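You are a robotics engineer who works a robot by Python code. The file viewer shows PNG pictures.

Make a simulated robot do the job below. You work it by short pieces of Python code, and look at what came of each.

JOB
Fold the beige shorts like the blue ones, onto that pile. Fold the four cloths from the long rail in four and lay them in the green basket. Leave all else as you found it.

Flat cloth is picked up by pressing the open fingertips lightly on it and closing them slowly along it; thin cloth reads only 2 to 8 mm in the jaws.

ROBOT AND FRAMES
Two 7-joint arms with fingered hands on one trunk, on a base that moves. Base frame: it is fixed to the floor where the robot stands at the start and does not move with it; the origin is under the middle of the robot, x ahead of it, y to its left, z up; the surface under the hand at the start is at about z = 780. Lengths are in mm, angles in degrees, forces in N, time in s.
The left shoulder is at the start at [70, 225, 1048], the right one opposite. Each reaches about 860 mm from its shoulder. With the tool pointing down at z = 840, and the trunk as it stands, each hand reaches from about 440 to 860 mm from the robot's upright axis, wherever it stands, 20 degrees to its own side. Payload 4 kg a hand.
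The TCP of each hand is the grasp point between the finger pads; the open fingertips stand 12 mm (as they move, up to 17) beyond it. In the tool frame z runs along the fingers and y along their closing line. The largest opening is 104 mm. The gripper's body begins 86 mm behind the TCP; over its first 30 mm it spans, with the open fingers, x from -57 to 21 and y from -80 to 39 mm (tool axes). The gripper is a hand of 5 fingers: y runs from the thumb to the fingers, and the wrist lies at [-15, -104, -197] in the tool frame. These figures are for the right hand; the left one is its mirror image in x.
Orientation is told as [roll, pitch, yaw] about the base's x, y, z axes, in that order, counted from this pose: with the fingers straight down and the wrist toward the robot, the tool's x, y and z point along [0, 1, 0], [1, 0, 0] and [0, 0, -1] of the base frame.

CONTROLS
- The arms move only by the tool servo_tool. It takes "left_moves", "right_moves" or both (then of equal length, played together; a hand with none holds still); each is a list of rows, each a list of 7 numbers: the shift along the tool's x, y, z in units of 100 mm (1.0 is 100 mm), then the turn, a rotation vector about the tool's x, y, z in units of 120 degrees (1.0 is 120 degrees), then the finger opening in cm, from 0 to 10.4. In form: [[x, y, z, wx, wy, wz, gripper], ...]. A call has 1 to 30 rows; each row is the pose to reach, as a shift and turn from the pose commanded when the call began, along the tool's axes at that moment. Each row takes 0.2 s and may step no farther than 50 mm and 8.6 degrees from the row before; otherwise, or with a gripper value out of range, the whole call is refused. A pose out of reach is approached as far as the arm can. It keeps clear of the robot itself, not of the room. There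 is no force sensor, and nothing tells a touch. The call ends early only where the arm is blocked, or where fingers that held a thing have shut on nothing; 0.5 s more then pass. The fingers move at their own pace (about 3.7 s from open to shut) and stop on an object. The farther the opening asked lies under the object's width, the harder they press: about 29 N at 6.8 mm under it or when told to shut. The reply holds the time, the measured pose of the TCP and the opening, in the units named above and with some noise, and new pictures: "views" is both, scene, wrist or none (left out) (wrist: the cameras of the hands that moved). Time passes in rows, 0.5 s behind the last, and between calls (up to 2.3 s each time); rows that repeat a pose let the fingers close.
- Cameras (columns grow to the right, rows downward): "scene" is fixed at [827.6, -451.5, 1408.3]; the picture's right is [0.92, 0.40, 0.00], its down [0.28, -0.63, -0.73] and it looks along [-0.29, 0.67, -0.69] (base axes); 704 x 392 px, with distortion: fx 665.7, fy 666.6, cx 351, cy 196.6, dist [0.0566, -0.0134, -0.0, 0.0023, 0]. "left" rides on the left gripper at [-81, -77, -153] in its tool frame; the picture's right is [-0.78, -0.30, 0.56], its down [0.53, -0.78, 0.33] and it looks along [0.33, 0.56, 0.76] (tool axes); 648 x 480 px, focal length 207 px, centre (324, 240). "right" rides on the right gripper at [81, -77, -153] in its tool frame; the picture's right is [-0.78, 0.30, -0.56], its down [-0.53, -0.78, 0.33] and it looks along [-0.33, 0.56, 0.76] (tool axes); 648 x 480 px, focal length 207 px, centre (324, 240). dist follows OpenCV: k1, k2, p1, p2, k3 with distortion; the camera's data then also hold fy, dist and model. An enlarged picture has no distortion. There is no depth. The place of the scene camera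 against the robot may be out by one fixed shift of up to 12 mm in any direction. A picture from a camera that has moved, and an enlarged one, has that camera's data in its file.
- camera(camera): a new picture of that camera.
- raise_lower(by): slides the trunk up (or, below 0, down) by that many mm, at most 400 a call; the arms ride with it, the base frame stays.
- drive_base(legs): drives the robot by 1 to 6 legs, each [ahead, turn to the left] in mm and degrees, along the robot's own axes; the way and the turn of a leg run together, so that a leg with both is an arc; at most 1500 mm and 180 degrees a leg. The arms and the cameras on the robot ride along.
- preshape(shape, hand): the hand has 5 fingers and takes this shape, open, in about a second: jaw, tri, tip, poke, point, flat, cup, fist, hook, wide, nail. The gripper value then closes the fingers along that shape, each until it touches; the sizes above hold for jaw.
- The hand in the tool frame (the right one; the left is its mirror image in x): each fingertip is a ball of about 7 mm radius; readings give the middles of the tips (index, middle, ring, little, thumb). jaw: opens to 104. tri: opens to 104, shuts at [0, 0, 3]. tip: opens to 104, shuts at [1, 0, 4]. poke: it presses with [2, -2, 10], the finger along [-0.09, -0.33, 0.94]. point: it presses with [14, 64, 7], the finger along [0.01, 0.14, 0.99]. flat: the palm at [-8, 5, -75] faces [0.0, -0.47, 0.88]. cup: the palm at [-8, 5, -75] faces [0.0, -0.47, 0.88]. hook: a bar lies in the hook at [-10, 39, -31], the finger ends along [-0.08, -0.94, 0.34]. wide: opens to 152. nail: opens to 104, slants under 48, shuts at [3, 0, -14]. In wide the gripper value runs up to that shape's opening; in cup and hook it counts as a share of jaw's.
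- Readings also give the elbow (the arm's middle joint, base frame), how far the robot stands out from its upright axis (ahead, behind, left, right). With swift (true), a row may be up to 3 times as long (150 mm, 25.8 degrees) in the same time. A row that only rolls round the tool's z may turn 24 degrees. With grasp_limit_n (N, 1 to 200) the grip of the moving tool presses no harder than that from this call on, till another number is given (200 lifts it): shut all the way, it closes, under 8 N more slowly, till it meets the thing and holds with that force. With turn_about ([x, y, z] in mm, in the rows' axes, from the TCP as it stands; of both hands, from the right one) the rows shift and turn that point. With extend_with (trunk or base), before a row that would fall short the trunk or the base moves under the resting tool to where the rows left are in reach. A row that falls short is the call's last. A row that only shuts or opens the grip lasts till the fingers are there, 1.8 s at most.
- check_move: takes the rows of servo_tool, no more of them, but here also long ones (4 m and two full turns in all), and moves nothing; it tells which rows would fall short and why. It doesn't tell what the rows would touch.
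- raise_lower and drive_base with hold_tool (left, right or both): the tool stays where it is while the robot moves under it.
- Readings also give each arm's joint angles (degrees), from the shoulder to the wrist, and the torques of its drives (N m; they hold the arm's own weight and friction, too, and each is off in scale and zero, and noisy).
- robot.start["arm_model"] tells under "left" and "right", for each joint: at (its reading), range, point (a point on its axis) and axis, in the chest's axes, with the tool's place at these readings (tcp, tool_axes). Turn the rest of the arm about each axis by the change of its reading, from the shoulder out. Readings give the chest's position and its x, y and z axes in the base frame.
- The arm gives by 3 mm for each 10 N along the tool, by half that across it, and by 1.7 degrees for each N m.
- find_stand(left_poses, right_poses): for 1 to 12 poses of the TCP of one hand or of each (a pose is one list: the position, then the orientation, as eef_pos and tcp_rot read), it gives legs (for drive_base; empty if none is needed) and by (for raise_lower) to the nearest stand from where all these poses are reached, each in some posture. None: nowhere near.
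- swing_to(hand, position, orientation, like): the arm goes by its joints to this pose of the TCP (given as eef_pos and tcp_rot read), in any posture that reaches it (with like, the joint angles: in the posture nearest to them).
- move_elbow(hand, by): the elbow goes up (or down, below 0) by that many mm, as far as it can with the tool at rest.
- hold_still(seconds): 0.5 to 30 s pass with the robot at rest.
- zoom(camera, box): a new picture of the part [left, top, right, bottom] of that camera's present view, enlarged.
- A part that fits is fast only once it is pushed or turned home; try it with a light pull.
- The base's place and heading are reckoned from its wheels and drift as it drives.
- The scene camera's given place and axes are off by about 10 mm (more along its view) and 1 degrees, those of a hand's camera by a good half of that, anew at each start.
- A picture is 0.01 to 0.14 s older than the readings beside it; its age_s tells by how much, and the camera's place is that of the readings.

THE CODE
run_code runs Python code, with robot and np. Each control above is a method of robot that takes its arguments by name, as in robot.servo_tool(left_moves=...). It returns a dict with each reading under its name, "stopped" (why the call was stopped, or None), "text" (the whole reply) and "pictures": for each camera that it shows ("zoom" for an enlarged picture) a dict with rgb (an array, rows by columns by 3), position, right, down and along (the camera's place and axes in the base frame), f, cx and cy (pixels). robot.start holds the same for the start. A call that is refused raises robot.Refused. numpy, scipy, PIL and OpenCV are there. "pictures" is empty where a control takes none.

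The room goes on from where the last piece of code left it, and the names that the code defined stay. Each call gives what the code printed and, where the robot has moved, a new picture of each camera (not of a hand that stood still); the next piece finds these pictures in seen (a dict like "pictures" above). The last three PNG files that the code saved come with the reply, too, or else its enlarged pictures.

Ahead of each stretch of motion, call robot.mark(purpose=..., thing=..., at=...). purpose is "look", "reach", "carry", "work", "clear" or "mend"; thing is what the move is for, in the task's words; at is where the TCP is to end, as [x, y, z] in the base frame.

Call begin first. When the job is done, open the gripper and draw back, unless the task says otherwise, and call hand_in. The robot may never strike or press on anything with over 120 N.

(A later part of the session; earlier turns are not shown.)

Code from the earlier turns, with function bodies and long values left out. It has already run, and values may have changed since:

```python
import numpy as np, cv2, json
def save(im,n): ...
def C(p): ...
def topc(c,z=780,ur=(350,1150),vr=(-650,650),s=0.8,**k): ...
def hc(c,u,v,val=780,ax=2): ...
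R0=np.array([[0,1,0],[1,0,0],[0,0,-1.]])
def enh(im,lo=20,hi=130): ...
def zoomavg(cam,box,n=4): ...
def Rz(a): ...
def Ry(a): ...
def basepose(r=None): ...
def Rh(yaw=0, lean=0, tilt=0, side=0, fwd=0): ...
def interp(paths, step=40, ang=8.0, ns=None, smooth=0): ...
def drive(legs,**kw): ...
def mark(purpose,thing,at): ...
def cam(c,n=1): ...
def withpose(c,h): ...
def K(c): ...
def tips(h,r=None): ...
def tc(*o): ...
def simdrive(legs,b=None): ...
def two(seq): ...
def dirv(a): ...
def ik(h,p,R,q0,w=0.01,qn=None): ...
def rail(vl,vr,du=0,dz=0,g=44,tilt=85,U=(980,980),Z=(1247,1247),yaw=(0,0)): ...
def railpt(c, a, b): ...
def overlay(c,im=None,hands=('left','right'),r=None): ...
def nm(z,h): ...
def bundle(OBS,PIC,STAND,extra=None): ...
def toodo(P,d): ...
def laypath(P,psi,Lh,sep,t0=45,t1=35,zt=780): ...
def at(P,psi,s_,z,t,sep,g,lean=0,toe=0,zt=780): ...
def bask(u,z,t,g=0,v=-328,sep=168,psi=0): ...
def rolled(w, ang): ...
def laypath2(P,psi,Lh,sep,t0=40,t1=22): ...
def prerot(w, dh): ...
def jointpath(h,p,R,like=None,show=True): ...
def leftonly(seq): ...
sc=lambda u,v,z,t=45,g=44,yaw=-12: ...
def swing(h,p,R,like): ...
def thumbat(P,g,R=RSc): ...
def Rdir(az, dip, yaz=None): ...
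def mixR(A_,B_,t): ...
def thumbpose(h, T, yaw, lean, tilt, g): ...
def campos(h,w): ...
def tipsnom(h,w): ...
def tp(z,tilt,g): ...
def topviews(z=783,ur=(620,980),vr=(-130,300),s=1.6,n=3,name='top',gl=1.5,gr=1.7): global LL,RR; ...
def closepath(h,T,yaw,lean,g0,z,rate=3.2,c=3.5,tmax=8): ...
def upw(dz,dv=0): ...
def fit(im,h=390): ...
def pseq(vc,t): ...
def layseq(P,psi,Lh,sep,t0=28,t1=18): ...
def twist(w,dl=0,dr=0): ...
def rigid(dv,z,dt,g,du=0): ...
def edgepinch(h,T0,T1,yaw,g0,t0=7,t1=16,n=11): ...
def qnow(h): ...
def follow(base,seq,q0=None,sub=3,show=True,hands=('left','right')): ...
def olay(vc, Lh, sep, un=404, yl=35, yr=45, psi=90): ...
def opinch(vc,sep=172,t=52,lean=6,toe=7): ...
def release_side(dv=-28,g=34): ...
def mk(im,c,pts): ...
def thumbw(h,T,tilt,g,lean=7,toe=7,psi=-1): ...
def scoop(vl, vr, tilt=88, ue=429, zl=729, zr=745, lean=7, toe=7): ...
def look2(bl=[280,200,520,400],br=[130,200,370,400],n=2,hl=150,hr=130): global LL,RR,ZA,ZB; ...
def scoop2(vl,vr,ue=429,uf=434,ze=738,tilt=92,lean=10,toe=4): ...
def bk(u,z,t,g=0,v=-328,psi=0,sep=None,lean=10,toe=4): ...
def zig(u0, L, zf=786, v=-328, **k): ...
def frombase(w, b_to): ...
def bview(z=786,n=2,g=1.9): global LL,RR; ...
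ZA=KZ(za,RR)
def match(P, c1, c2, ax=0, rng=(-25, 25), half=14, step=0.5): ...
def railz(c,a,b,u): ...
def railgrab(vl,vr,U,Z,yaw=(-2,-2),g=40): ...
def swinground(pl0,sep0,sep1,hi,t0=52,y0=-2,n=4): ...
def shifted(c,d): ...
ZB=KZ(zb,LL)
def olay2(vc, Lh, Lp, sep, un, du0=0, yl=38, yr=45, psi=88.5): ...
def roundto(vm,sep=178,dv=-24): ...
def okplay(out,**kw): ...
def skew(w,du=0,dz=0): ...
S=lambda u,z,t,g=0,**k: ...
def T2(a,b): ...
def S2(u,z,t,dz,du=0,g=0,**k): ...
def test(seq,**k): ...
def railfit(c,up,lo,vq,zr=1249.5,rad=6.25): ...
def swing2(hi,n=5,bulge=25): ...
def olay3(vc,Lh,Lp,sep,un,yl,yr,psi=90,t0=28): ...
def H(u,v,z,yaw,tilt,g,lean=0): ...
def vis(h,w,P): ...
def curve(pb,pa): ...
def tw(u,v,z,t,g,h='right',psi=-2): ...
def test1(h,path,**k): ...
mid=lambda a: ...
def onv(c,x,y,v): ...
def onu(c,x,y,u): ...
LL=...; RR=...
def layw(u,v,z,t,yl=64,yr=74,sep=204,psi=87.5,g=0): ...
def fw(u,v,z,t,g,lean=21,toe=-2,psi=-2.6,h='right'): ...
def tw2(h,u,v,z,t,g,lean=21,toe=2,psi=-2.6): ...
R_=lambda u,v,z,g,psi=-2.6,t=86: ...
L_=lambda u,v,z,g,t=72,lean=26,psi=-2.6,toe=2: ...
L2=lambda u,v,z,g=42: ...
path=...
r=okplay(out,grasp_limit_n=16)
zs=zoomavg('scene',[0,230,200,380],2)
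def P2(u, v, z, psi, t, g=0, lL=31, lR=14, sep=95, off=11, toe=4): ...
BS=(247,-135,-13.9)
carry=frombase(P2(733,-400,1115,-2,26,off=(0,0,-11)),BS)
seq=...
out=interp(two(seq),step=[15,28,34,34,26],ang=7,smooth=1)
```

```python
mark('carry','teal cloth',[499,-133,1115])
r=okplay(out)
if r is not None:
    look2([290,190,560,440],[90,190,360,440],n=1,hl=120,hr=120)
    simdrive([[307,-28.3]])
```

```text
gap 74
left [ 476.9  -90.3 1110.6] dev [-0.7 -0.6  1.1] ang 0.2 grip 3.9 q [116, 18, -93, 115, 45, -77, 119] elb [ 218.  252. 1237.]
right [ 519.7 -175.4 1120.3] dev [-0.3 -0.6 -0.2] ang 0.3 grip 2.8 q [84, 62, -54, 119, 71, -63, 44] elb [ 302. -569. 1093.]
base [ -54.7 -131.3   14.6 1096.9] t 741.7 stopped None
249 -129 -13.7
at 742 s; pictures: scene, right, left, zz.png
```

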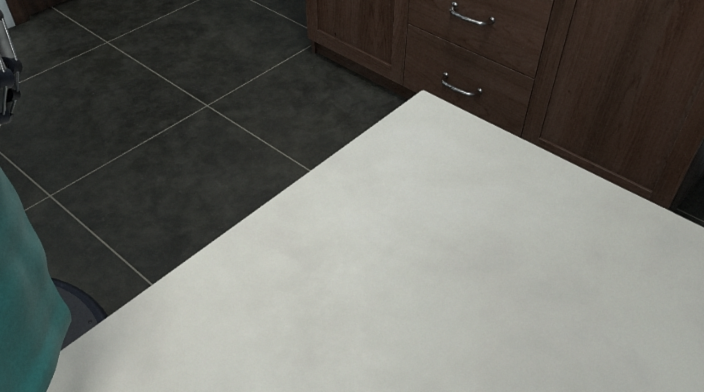

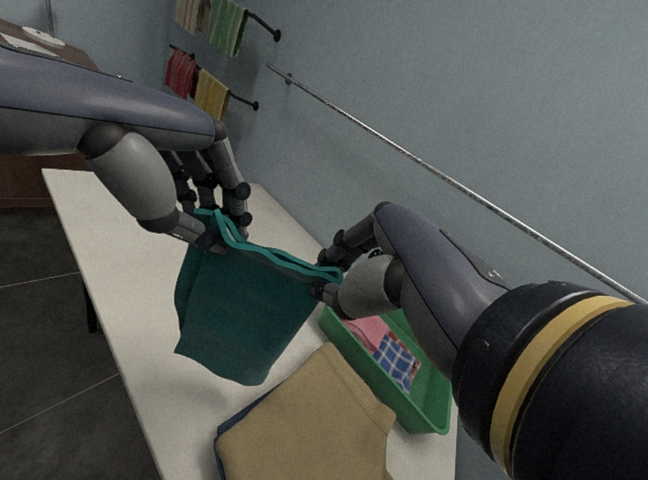

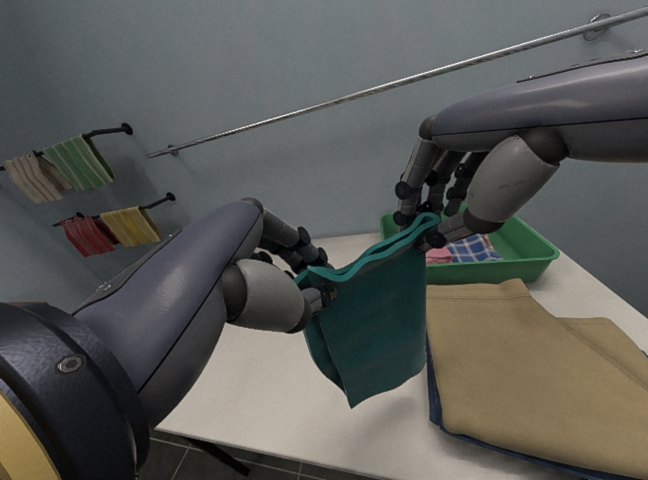

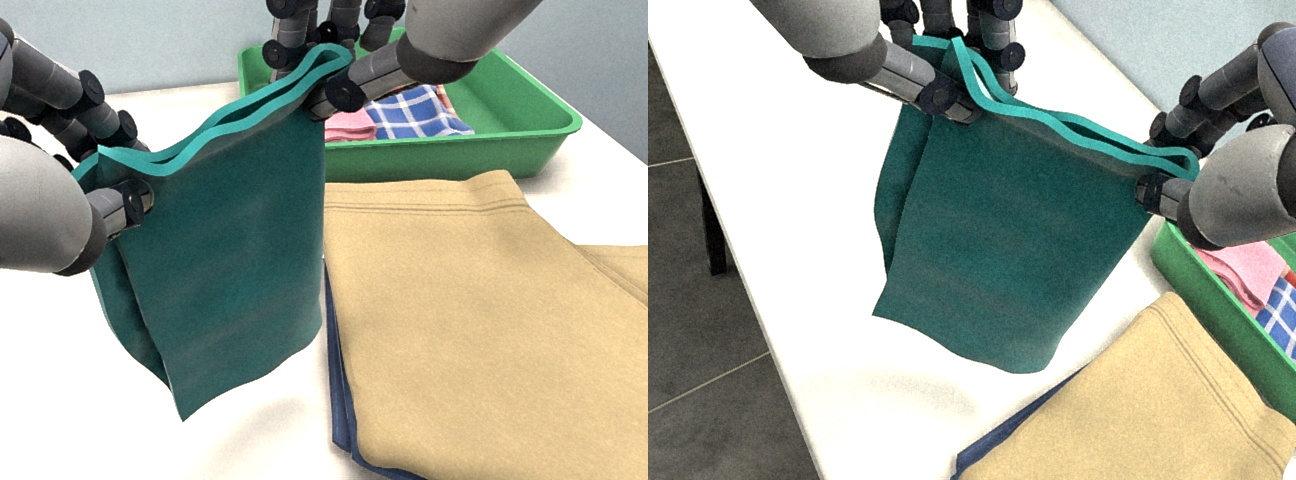

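```python
p=T2((183,420),(873,315)); print(p, T2((318,338),(1043,372)))
if p[0][2]>875:
    mark('carry','teal cloth into the green basket',[733,-400,1115])
    r=drive([[305,-28.5]])
    look2([290,190,560,440],[90,190,360,440],n=1,hl=120,hr=120)
    bview(z=868,g=1.7)
```

```text
([467.0, -78.0, 876.0], [0.6, 0.6]) ([562.0, -190.0, 818.0], [4.4, 4.4])
left [ 714.1 -363.8 1110.4] dev [0. 0. 0.] ang 0.0 grip 4.0 q [116, 18, -93, 115, 45, -77, 119] elb [ 661.   61. 1236.]
right [ 708.3 -459.1 1120.4] dev [0. 0. 0.] ang 0.0 grip 1.6 q [84, 62, -54, 119, 71, -63, 44] elb [ 324. -692. 1092.]
base [ 229.1 -135.   -15.5 1096.9] t 745.0 stopped None
at 746 s; pictures: scene, right, left, zz.png, top.png
```

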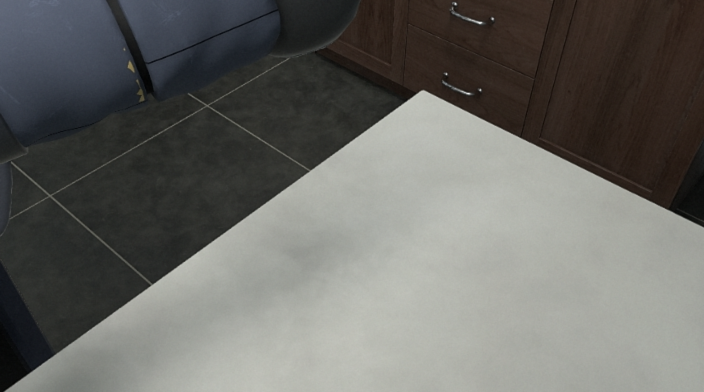

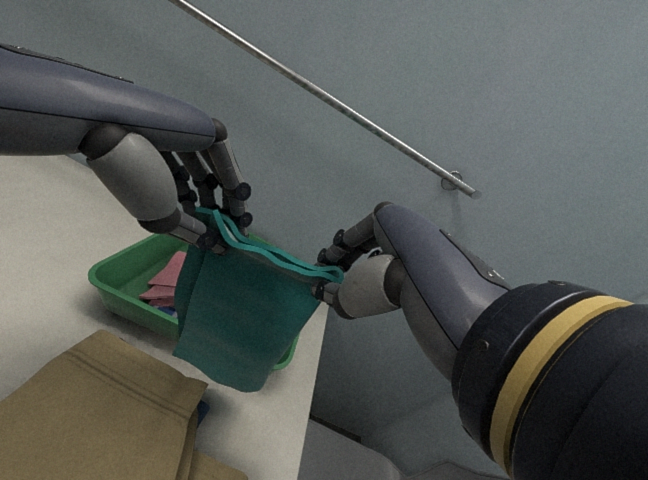

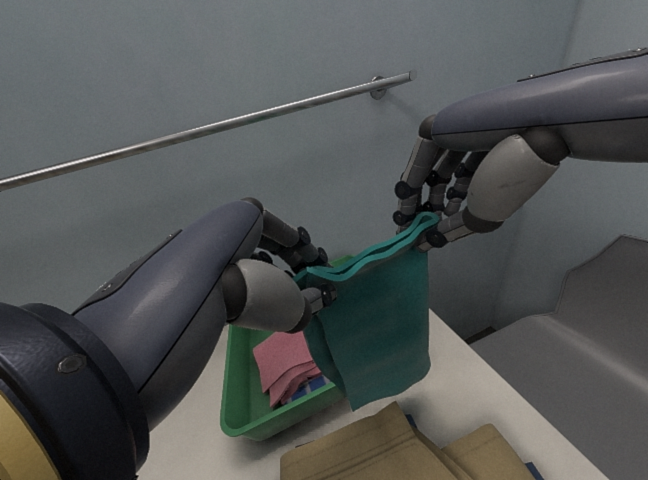

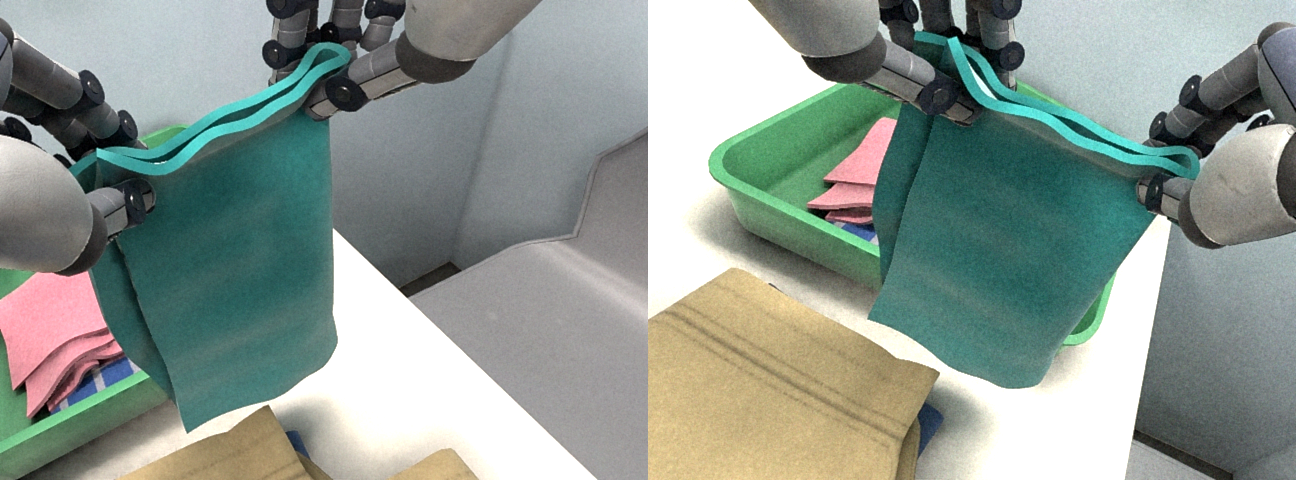

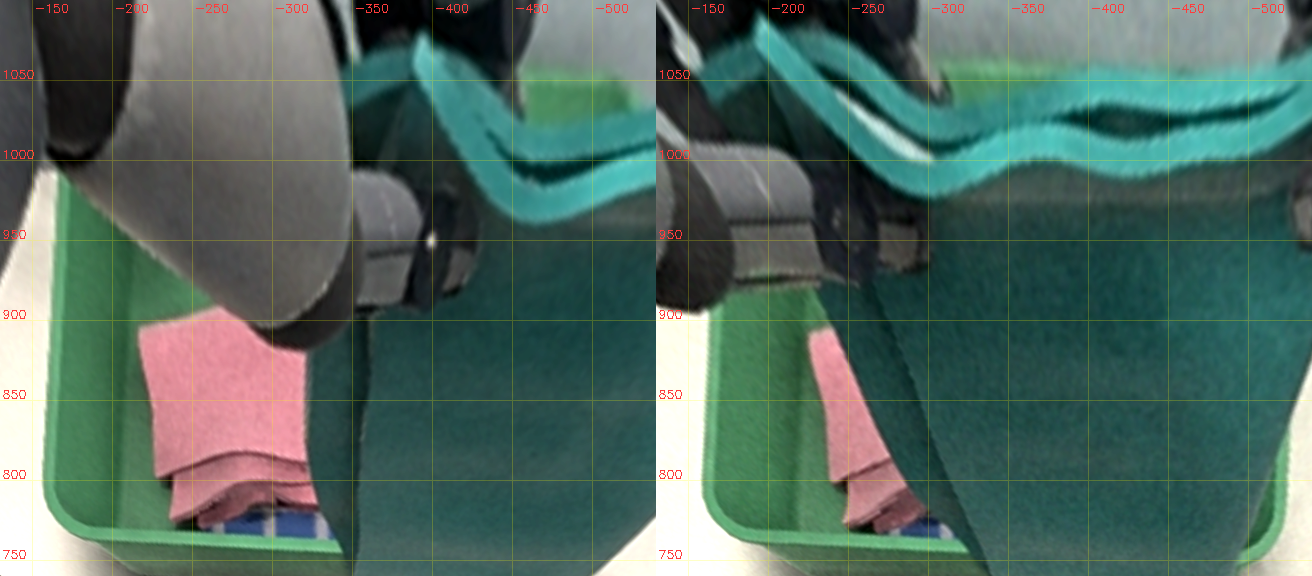

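```python
print('L bottom',T2((188,432),(868,320)))
print('bottom',curve([(188,432),(230,412),(275,399),(305,378),(330,360),(338,342)],[(900,338),(950,365),(990,381),(1020,388),(1042,382)]))
print('held inner corner',T2((98,150),(955,38)),'held fold',T2((350,55),(1197,168)))
print('shorts corner',T2((267,405),(940,373)))
print('rim',[hc(K(LL),x,y,868).round() for x,y in [(240,436),(290,412),(335,390)]],[hc(K(RR),x,y,868).round() for x,y in [(95,285),(170,325),(285,366),(297,340)]])
print('outer hem',curve([(88,270),(105,320),(140,365),(165,395)],[(885,150),(874,205),(880,250),(886,275)]))
print('inner hem',curve([(120,245),(140,300),(160,350),(175,395)],[(920,150),(905,200),(892,250),(882,290)]))
```

```text
L bottom ([706.0, -349.0, 877.0], [0.9, 0.9])
bottom [([649.0, -390.0, 1014.0], 0.0), ([668.0, -416.0, 957.0], 0.0), ([676.0, -443.0, 937.0], 0.0), ([693.0, -468.0, 899.0], 0.0), ([711.0, -487.0, 866.0], 8.2)]
held inner corner ([701.0, -356.0, 1138.0], [0.0, 0.0]) held fold ([696.0, -469.0, 1138.0], [2.0, 2.0])
shorts corner ([703.0, -413.0, 848.0], [0.1, 0.1])
rim [array([ 760., -188.,  868.]), array([ 754., -264.,  868.]), array([ 749., -338.,  868.])] [array([ 762., -190.,  868.]), array([ 750., -316.,  868.]), array([ 759., -515.,  868.]), array([ 814., -525.,  868.])]
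outer hem [([715.0, -331.0, 1042.0], 0.2), ([711.0, -334.0, 999.0], 0.2), ([721.0, -339.0, 941.0], 0.2), ([732.0, -342.0, 892.0], 0.0)]
inner hem [([709.0, -351.0, 1061.0], 0.2), ([709.0, -351.0, 1019.0], 0.2), ([710.0, -351.0, 967.0], 0.2), ([715.0, -350.0, 909.0], 1.8)]
at 746 s; pictures: none, as the robot has not moved
```

```python
Q=lambda u,z,t,g=0,v=-405,off=(0,0,-10),**k: P2(u,v,z,-3,t,g,off=off,**{**dict(lL=29,lR=15),**k})
seq=[Q(716,1090,25,v=-409),Q(735,1076,25,v=-407),Q(785,1064,26),Q(815,1040,26),Q(826,995,26),Q(834,955,25),Q(858,932,23),Q(905,925,20),Q(972,923,17)]
out=interp(two(seq),step=[14,14,25,20,24,22,18,24,23],smooth=1)
print(len(out['left']))
r=okplay(out)
if r is not None:
    bview(z=805,g=1.9)
    look2([290,220,560,480],[60,220,360,480],n=1,hl=130,hr=130)
```

```text
20
gap 71
left [ 975.9 -356.6  917.2] dev [ 1.4  1.  -0.8] ang 0.1 grip 4.0 q [95, 13, -109, 63, 47, -33, 98] elb [ 689.   28. 1117.]
right [ 970.6 -451.3  927.1] dev [ 1.1  1.1 -0.9] ang 0.1 grip 1.6 q [78, 21, -65, 51, 73, -43, 10] elb [ 511. -553. 1039.]
base [ 229.1 -135.   -15.5 1097. ] t 751.8 stopped None
at 752 s; pictures: scene, right, left, top.png, zz.png
```

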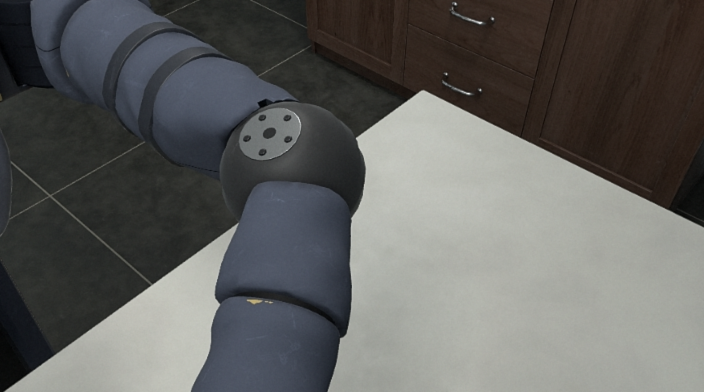

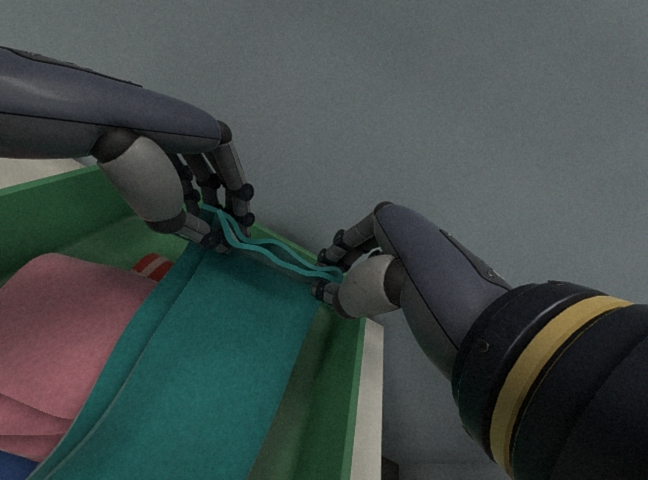

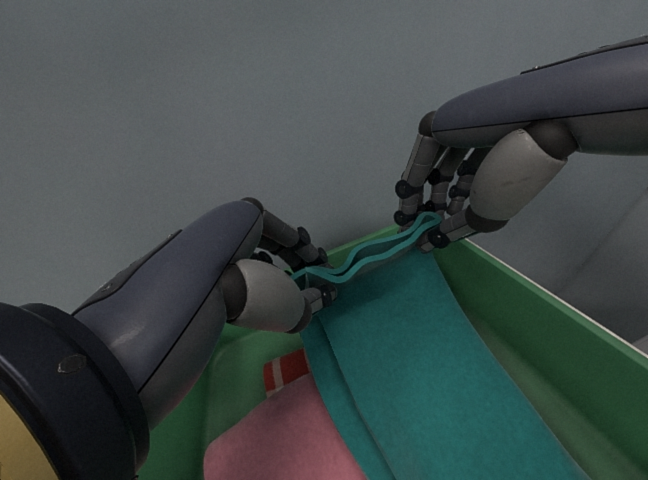

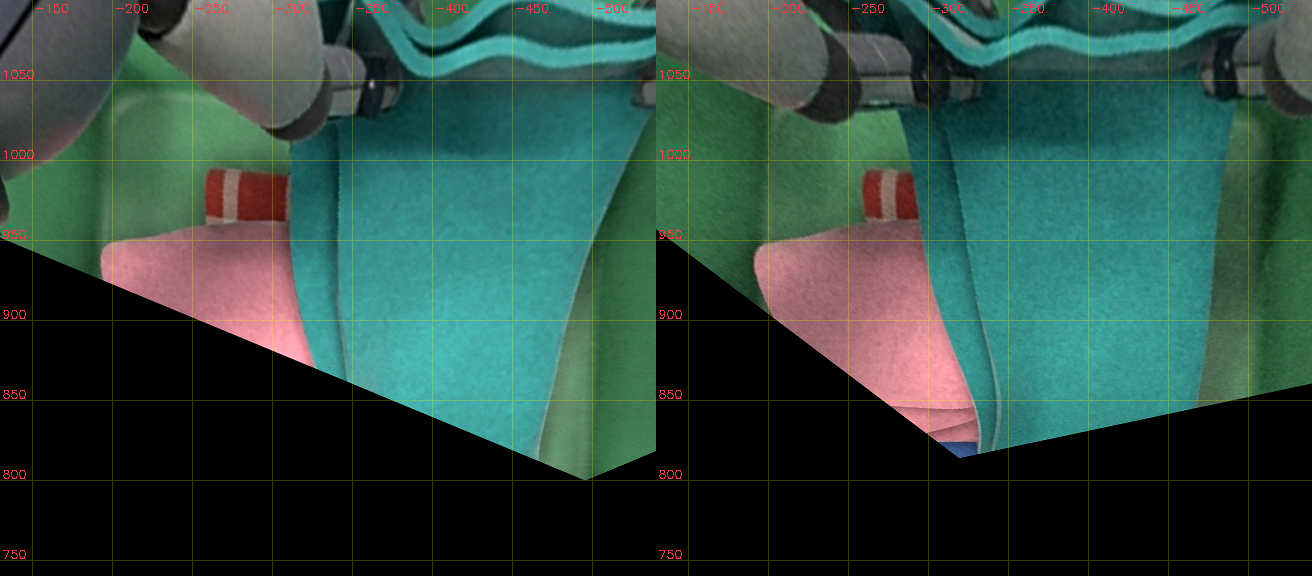

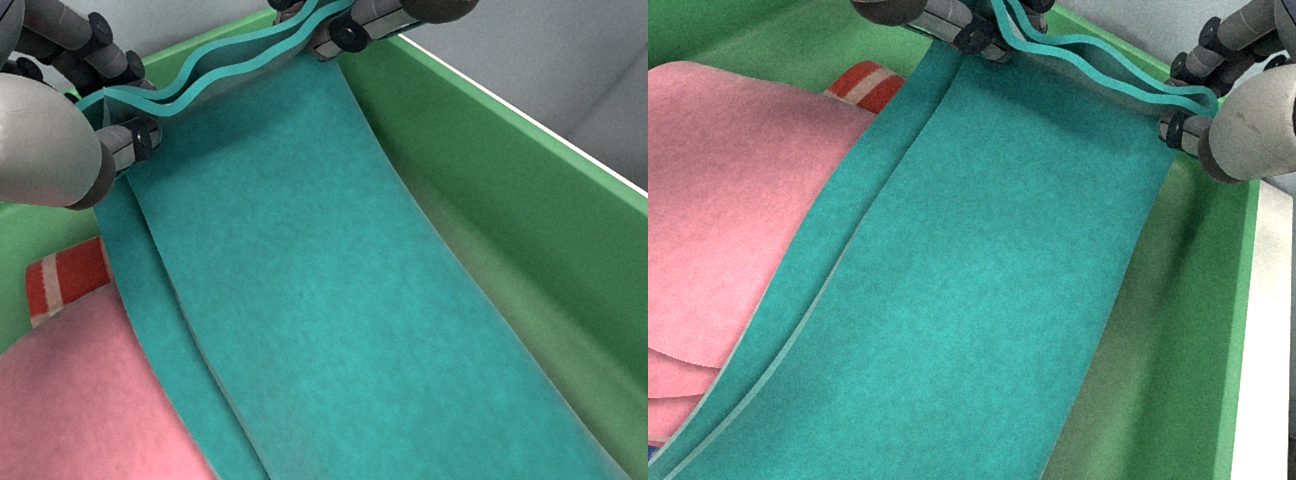

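```python
pr=curve([(128,175),(150,228),(175,290),(200,352),(232,415),(268,478)],[(945,85),(900,152),(860,220),(825,283),(795,338),(770,372)])
print(pr)
o=C(np.array(ZA['position'])); print(o.round())
for x,y in [(770,372),(730,415),(668,478)]: print([hc(ZA,x-648,y,z).round().tolist() for z in (820,830,840)])
print('fold',curve([(335,55),(380,145),(430,225),(500,315),(560,390),(635,478)],[(1165,180),(1130,260),(1100,335),(1070,410),(1043,478)]))
```

```text
[([952.0, -343.0, 887.0], 0.2), ([924.0, -342.0, 865.0], 0.2), ([900.0, -341.0, 839.0], 0.2), ([878.0, -343.0, 823.0], 0.2), ([861.0, -346.0, 811.0], 2.2), ([856.0, -345.0, 806.0], 13.2)]
[ 842. -412. 1069.]
[[849.0, -349.0, 820.0], [848.0, -351.0, 830.0], [848.0, -354.0, 840.0]]
[[836.0, -347.0, 820.0], [836.0, -350.0, 830.0], [836.0, -352.0, 840.0]]
[[820.0, -345.0, 820.0], [821.0, -347.0, 830.0], [822.0, -350.0, 840.0]]
fold [([954.0, -464.0, 889.0], 0.2), ([924.0, -467.0, 855.0], 0.0), ([895.0, -468.0, 832.0], 0.4), ([867.0, -468.0, 823.0], 0.2), ([846.0, -467.0, 816.0], 0.2)]
at 752 s; pictures: none, as the robot has not moved
```

```python
mark('work','teal cloth',[886,-405,860])
seq=[Q(1008,923,24),Q(996,916,23,off=(1,0,-9)),Q(956,912,21,off=(3,0,-8)),Q(916,888,17,off=(6,0,-5)),Q(888,862,12,off=(8,0,-2))]
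out=interp(two(seq),step=[18,14,21,23,19],smooth=1)
r=okplay(out)
if r is not None:
    bview(z=805,g=1.9)
    look2([260,200,560,460],[90,190,390,460],n=2,hl=130,hr=130)
```

```text
gap 71
left [ 895.7 -357.2  860.4] dev [ 1.2  0.4 -0.6] ang 0.2 grip 4.0 q [90, 17, -107, 80, 36, -43, 112] elb [ 691.   51. 1092.]
right [ 882.3 -451.6  862.5] dev [ 0.8  0.8 -0.5] ang 0.3 grip 1.6 q [70, 35, -69, 76, 66, -44, 26] elb [ 447. -612. 1006.]
base [ 229.1 -135.   -15.5 1096.9] t 755.1 stopped None
at 755 s; pictures: scene, right, left, top.png, zz.png
```

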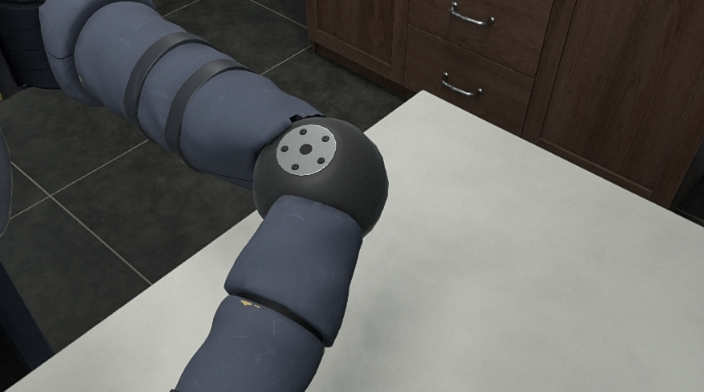

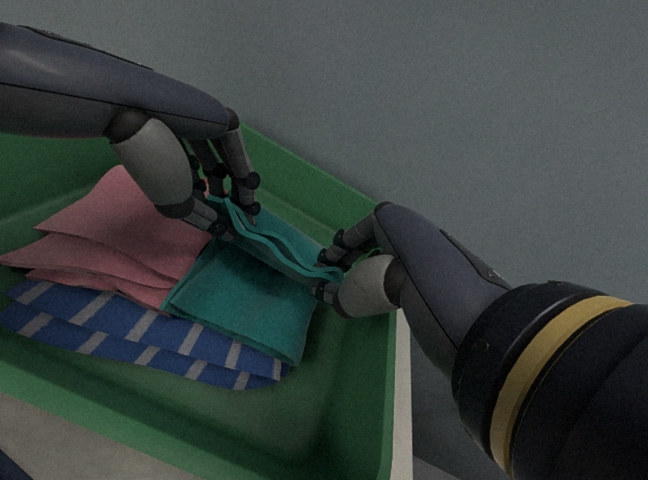

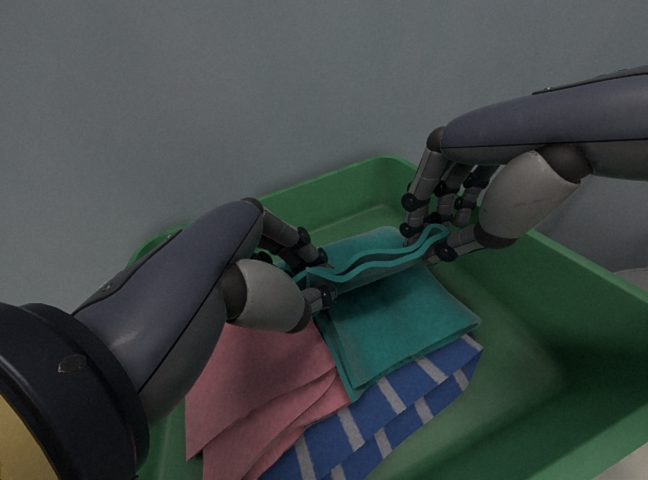

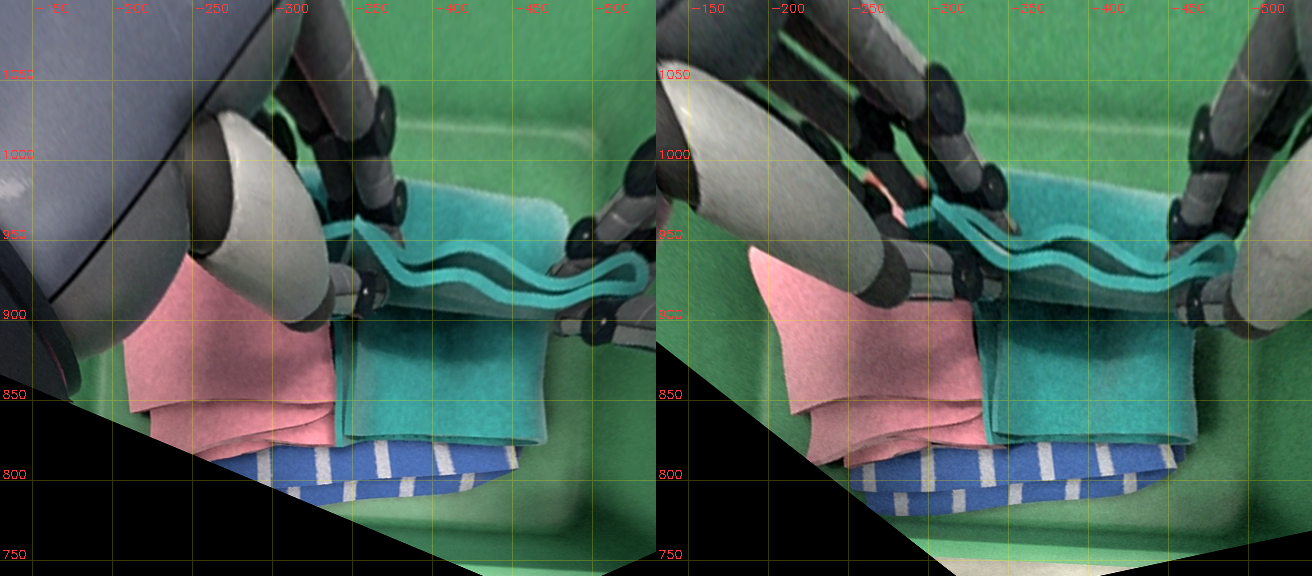

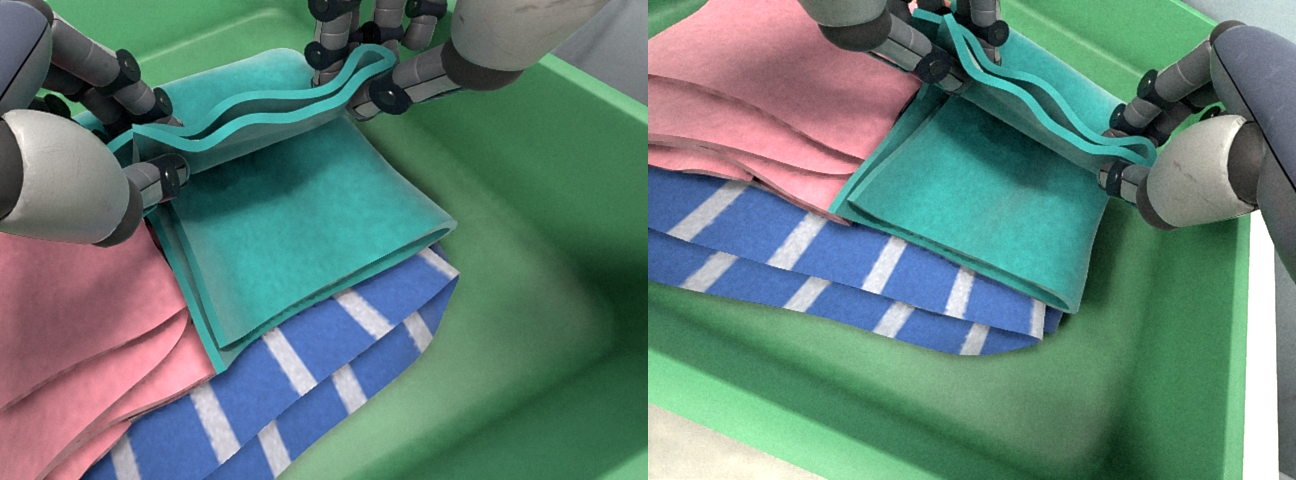

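```python
print(T2((220,372),(830,212)),T2((455,226),(1076,312)))
kq=dict(lL=21,lR=21,v=-403)
seq=[Q(872,854,8,off=(6,0,2),lL=25,lR=18,v=-404),Q(861,847,5,off=(5,0,6),**kq)]
out=interp(two(seq),step=10,ang=4,smooth=1)
r=okplay(out)
if r is not None:
    look2([230,170,530,430],[110,160,410,430],n=2,hl=130,hr=130)
```

```text
([820.0, -342.0, 813.0], [0.3, 0.3]) ([822.0, -466.0, 810.0], [0.6, 0.6])
gap 65
left [ 866.2 -355.3  849.8] dev [ 0.2  0.2 -0.2] ang 0.4 grip 4.0 q [94, 14, -110, 80, 50, -49, 104] elb [ 689.   31. 1114.]
right [ 856.4 -450.3  844. ] dev [0.4 0.1 0. ] ang 0.2 grip 1.6 q [68, 37, -67, 76, 76, -48, 22] elb [ 439. -617.  999.]
base [ 229.1 -135.   -15.5 1095.9] t 756.4 stopped None
at 756 s; pictures: scene, right, left, zz.png
```

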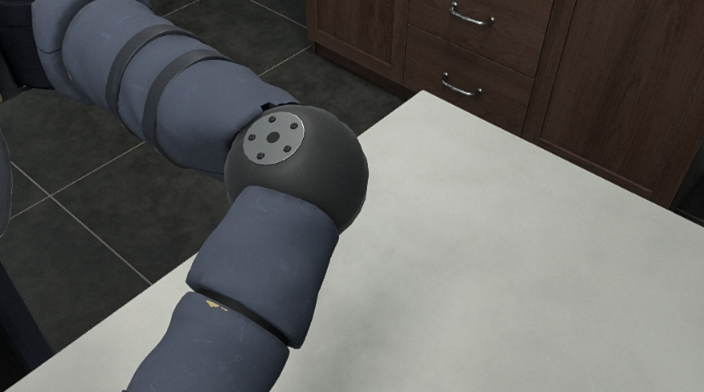

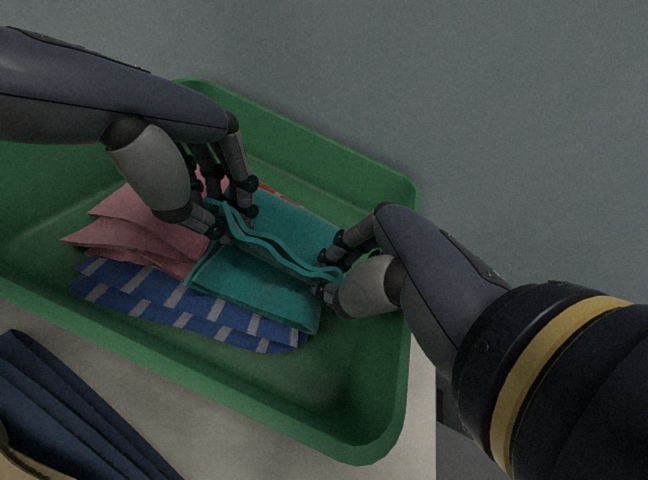

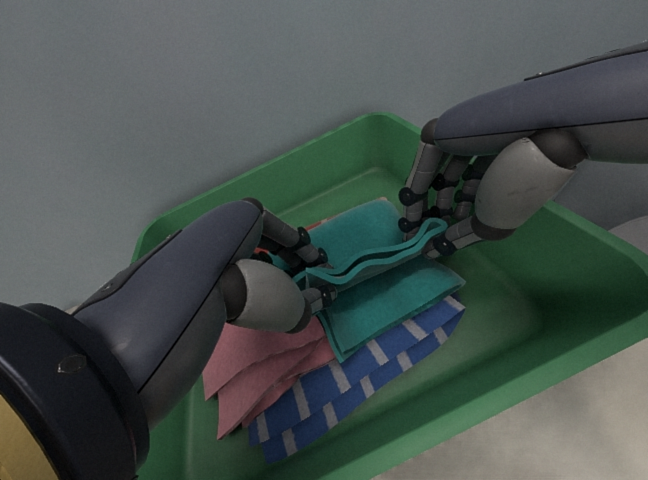

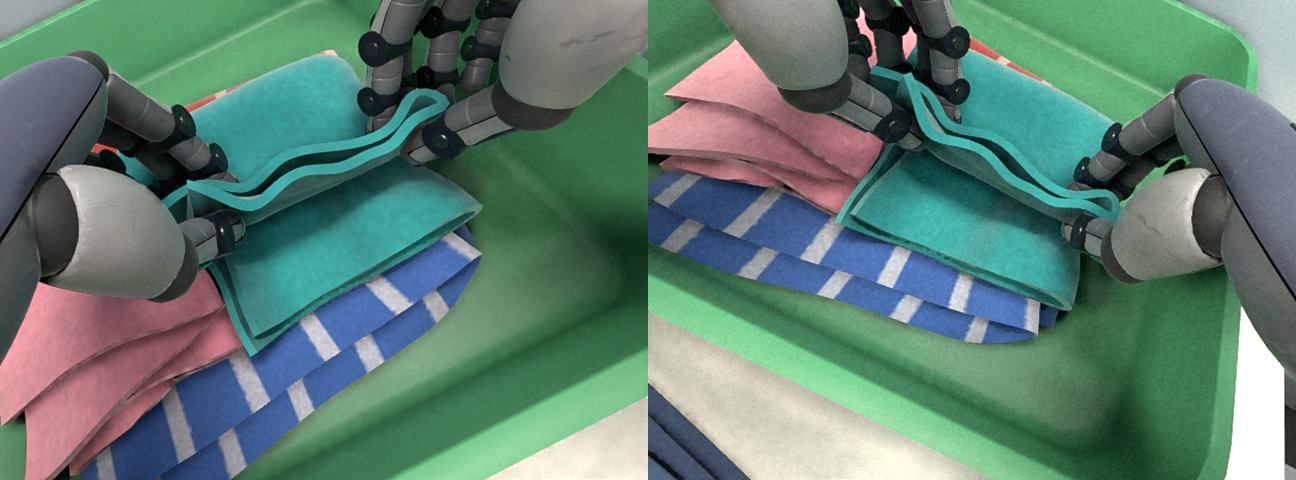

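```python
print('apex right',[hc(ZB,325,53,z).round().tolist() for z in (820,830)],[hc(ZA,1120-648,125,z).round().tolist() for z in (820,830)])
print('apex mid',[hc(ZB,250,85,z).round().tolist() for z in (825,835)],[hc(ZA,1030-648,72,z).round().tolist() for z in (825,835)])
print('held inner corner',T2((190,182),(907,76)),'held fold',T2((447,100),(1118,203)))
print(tips('left').round().tolist(),tips('right').round().tolist())
```

```text
apex right [[943.0, -462.0, 820.0], [934.0, -457.0, 830.0]] [[946.0, -457.0, 820.0], [937.0, -456.0, 830.0]]
apex mid [[945.0, -408.0, 825.0], [936.0, -406.0, 835.0]] [[954.0, -382.0, 825.0], [944.0, -384.0, 835.0]]
held inner corner ([860.0, -353.0, 885.0], [0.7, 0.7]) held fold ([848.0, -460.0, 870.0], [2.9, 2.9])
[[872.0, -364.0, 850.0], [876.0, -347.0, 844.0], [872.0, -332.0, 840.0], [877.0, -312.0, 846.0], [857.0, -356.0, 848.0]] [[862.0, -443.0, 843.0], [864.0, -460.0, 838.0], [860.0, -475.0, 833.0], [862.0, -495.0, 840.0], [848.0, -451.0, 841.0]]
at 756 s; pictures: none, as the robot has not moved
```

```python
mark('clear','teal cloth',[835,-395,985])
seq=[Q(848,849,1,30,off=(5,0,6),**kq),Q(838,853,-4,46,off=(5,0,6),**kq),Q(836,888,-2,50,off=(4,0,4),**kq),P2(832,-392,985,-3,10,56,lL=18,lR=18,sep=130,off=(0,0,0))]
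out=interp(two(seq),step=[8,7,18,28],ns=[6,3,1,1])
r=okplay(out)
if r is not None:
    bview(z=822,g=1.8)
    look2([310,200,560,450],[90,200,340,450],n=2,hl=130,hr=130)
```

```text
gap 65
left [ 835.4 -327.5  985.3] dev [-0.  -0.4  0.3] ang 0.2 grip 55.2 q [110, 19, -106, 95, 58, -62, 102] elb [ 675.   66. 1199.]
right [ 829.  -456.   985.4] dev [0.4 0.9 0.4] ang 0.1 grip 54.6 q [79, 43, -64, 89, 75, -59, 30] elb [ 422. -644. 1055.]
base [ 229.1 -135.   -15.5 1096. ] t 760.8 stopped None
at 761 s; pictures: scene, right, left, top.png, zz.png
```

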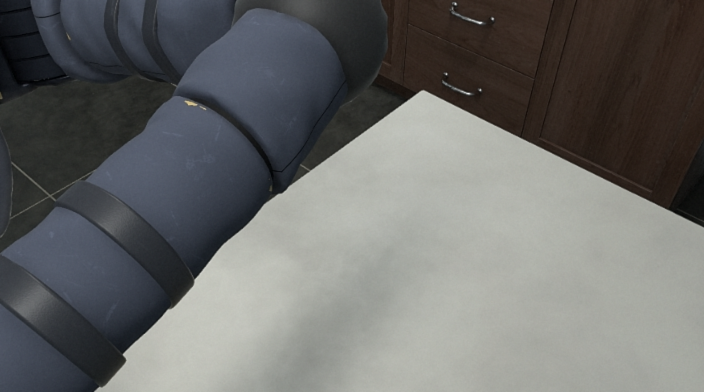

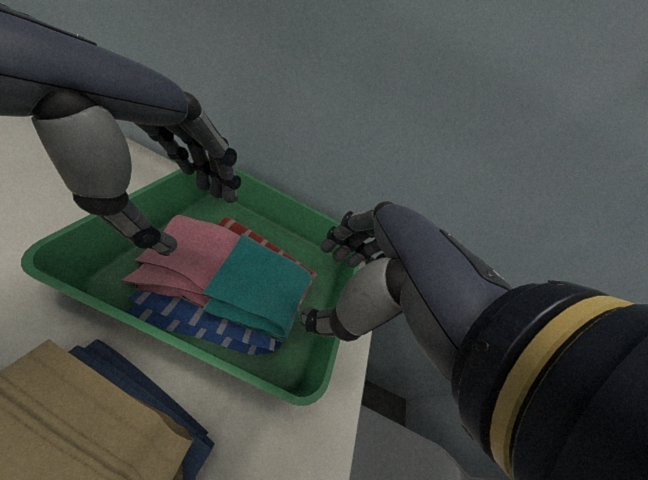

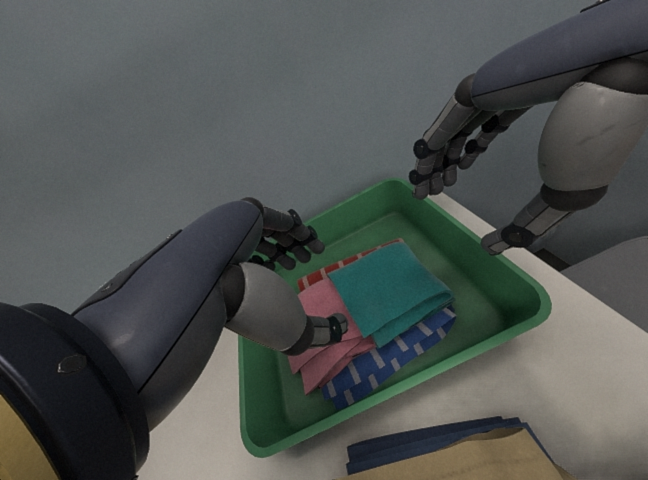

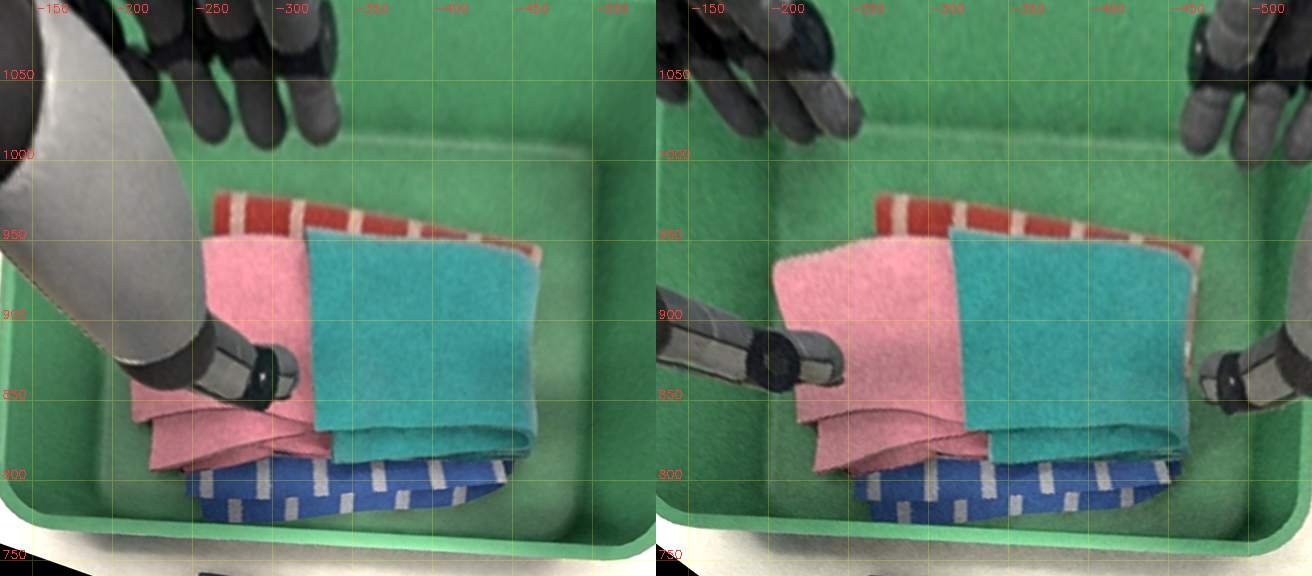

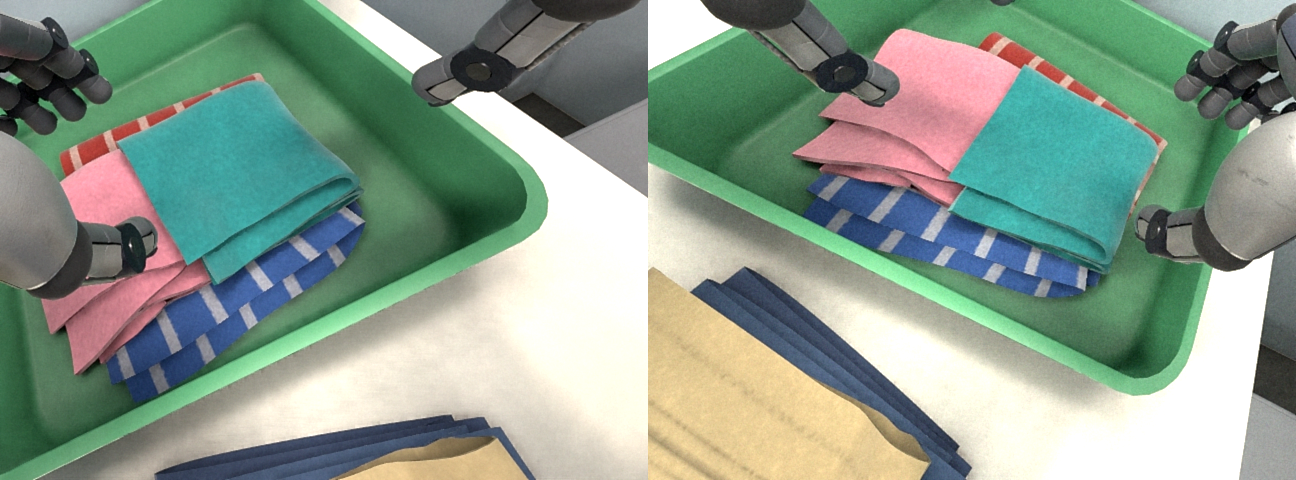

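```python
look2([320,310,410,405],[115,245,215,320],n=4,hl=130,hr=130)
Lk,Rk=K(LL),K(RR)
for P in [(832,-326,830),(811,-338,825),(955,-320,830),(838,-213,825),(806,-226,820)]: print(P,match(P,Lk,Rk,ax=2,rng=(-25,25),half=9))
```

```text
(832, -326, 830) (np.float64(836.0), np.float64(0.91))
(811, -338, 825) (np.float64(800.0), np.float64(0.82))
(955, -320, 830) (np.float64(855.0), np.float64(0.67))
(838, -213, 825) (np.float64(800.0), np.float64(0.91))
(806, -226, 820) (np.float64(800.0), np.float64(0.94))
at 761 s; pictures: zz.png
```

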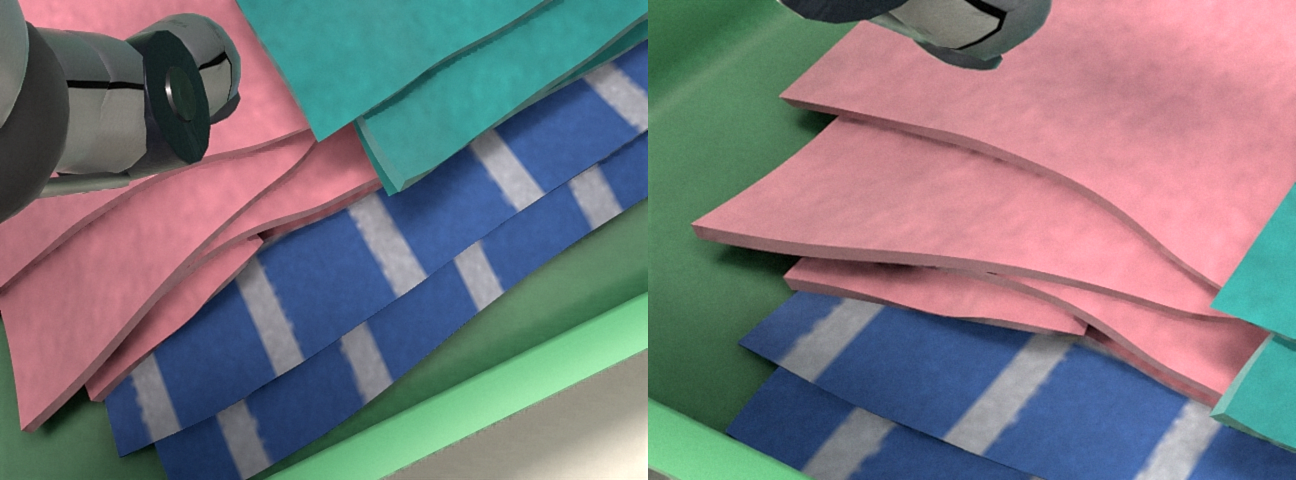

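```python
print('pink 2nd',T2((25,430),(694,229)),'bottom',T2((92,398),(786,281)),'top',T2((-3,291),(781,98)),'pleat',T2((262,237),(1087,324)))
print('teal top',T2((318,142),(1211,308)),'teal 2nd',T2((402,183),(1224,412)),'teal low',T2((390,195),(1210,414)))
print('blue top',T2((120,457),(739,345)))
```

```text
pink 2nd ([812.0, -213.0, 793.0], [0.1, 0.1]) bottom ([813.0, -231.0, 783.0], [0.4, 0.4]) top ([828.0, -237.0, 848.0], [2.0, 2.0]) pleat ([822.0, -299.0, 806.0], [0.6, 0.6])
teal top ([828.0, -327.0, 831.0], [0.1, 0.1]) teal 2nd ([811.0, -342.0, 825.0], [0.4, 0.4]) teal low ([812.0, -337.0, 816.0], [0.3, 0.3])
blue top ([797.0, -233.0, 780.0], [0.1, 0.1])
at 761 s; pictures: none, as the robot has not moved
```

```python
mark('clear','green basket',[640,-310,1130])
seq=[(H(760,-255,1070,-8,8,85,lean=-12),H(740,-455,1070,-4,8,85,lean=12)),(H(665,-190,1135,-12,4,104,lean=-5),H(610,-450,1135,-8,4,104,lean=6))]
follow(basepose(),seq)
out=interp(two(seq),step=28,smooth=1,ns=[5,5])
r=okplay(out)
if r is not None:
    LL=withpose(cam('left',2),'left'); RR=withpose(cam('right',2),'right')
    save(np.hstack([topc(K(LL),835,(400,1090),(-600,-110),1.25,grid=100,gain=1.6),topc(K(RR),835,(400,1090),(-600,-110),1.25,grid=100,gain=1.7)]),'top')
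```

```text
l [760, -255, 1070] e0 m34/j4 [123, 28, -101, 110, 73, -74, 97] elb [639, 129, 1256]
l [665, -190, 1135] e0 m25/j4 [136, 34, -94, 119, 93, -86, 90] elb [593, 174, 1299]
r [740, -455, 1070] e0 m39/j4 [89, 51, -61, 105, 74, -76, 45] elb [385, -666, 1101]
r [610, -450, 1135] e0 m23/j4 [118, 61, -75, 121, 92, -88, 56] elb [309, -681, 1182]
gap 88
left [ 665.3 -190.2 1134.6] dev [ 0.3 -0.2 -0.4] ang 0.3 grip 95.8 q [136, 34, -93, 120, 93, -87, 91] elb [ 598.  172. 1299.]
right [ 611.2 -449.8 1134.9] dev [ 1.2  0.2 -0.1] ang 0.3 grip 99.0 q [103, 58, -57, 121, 87, -97, 57] elb [ 343. -682. 1149.]
base [ 229.1 -135.   -15.5 1096.6] t 763.7 stopped None
at 764 s; pictures: scene, right, left, top.png
```

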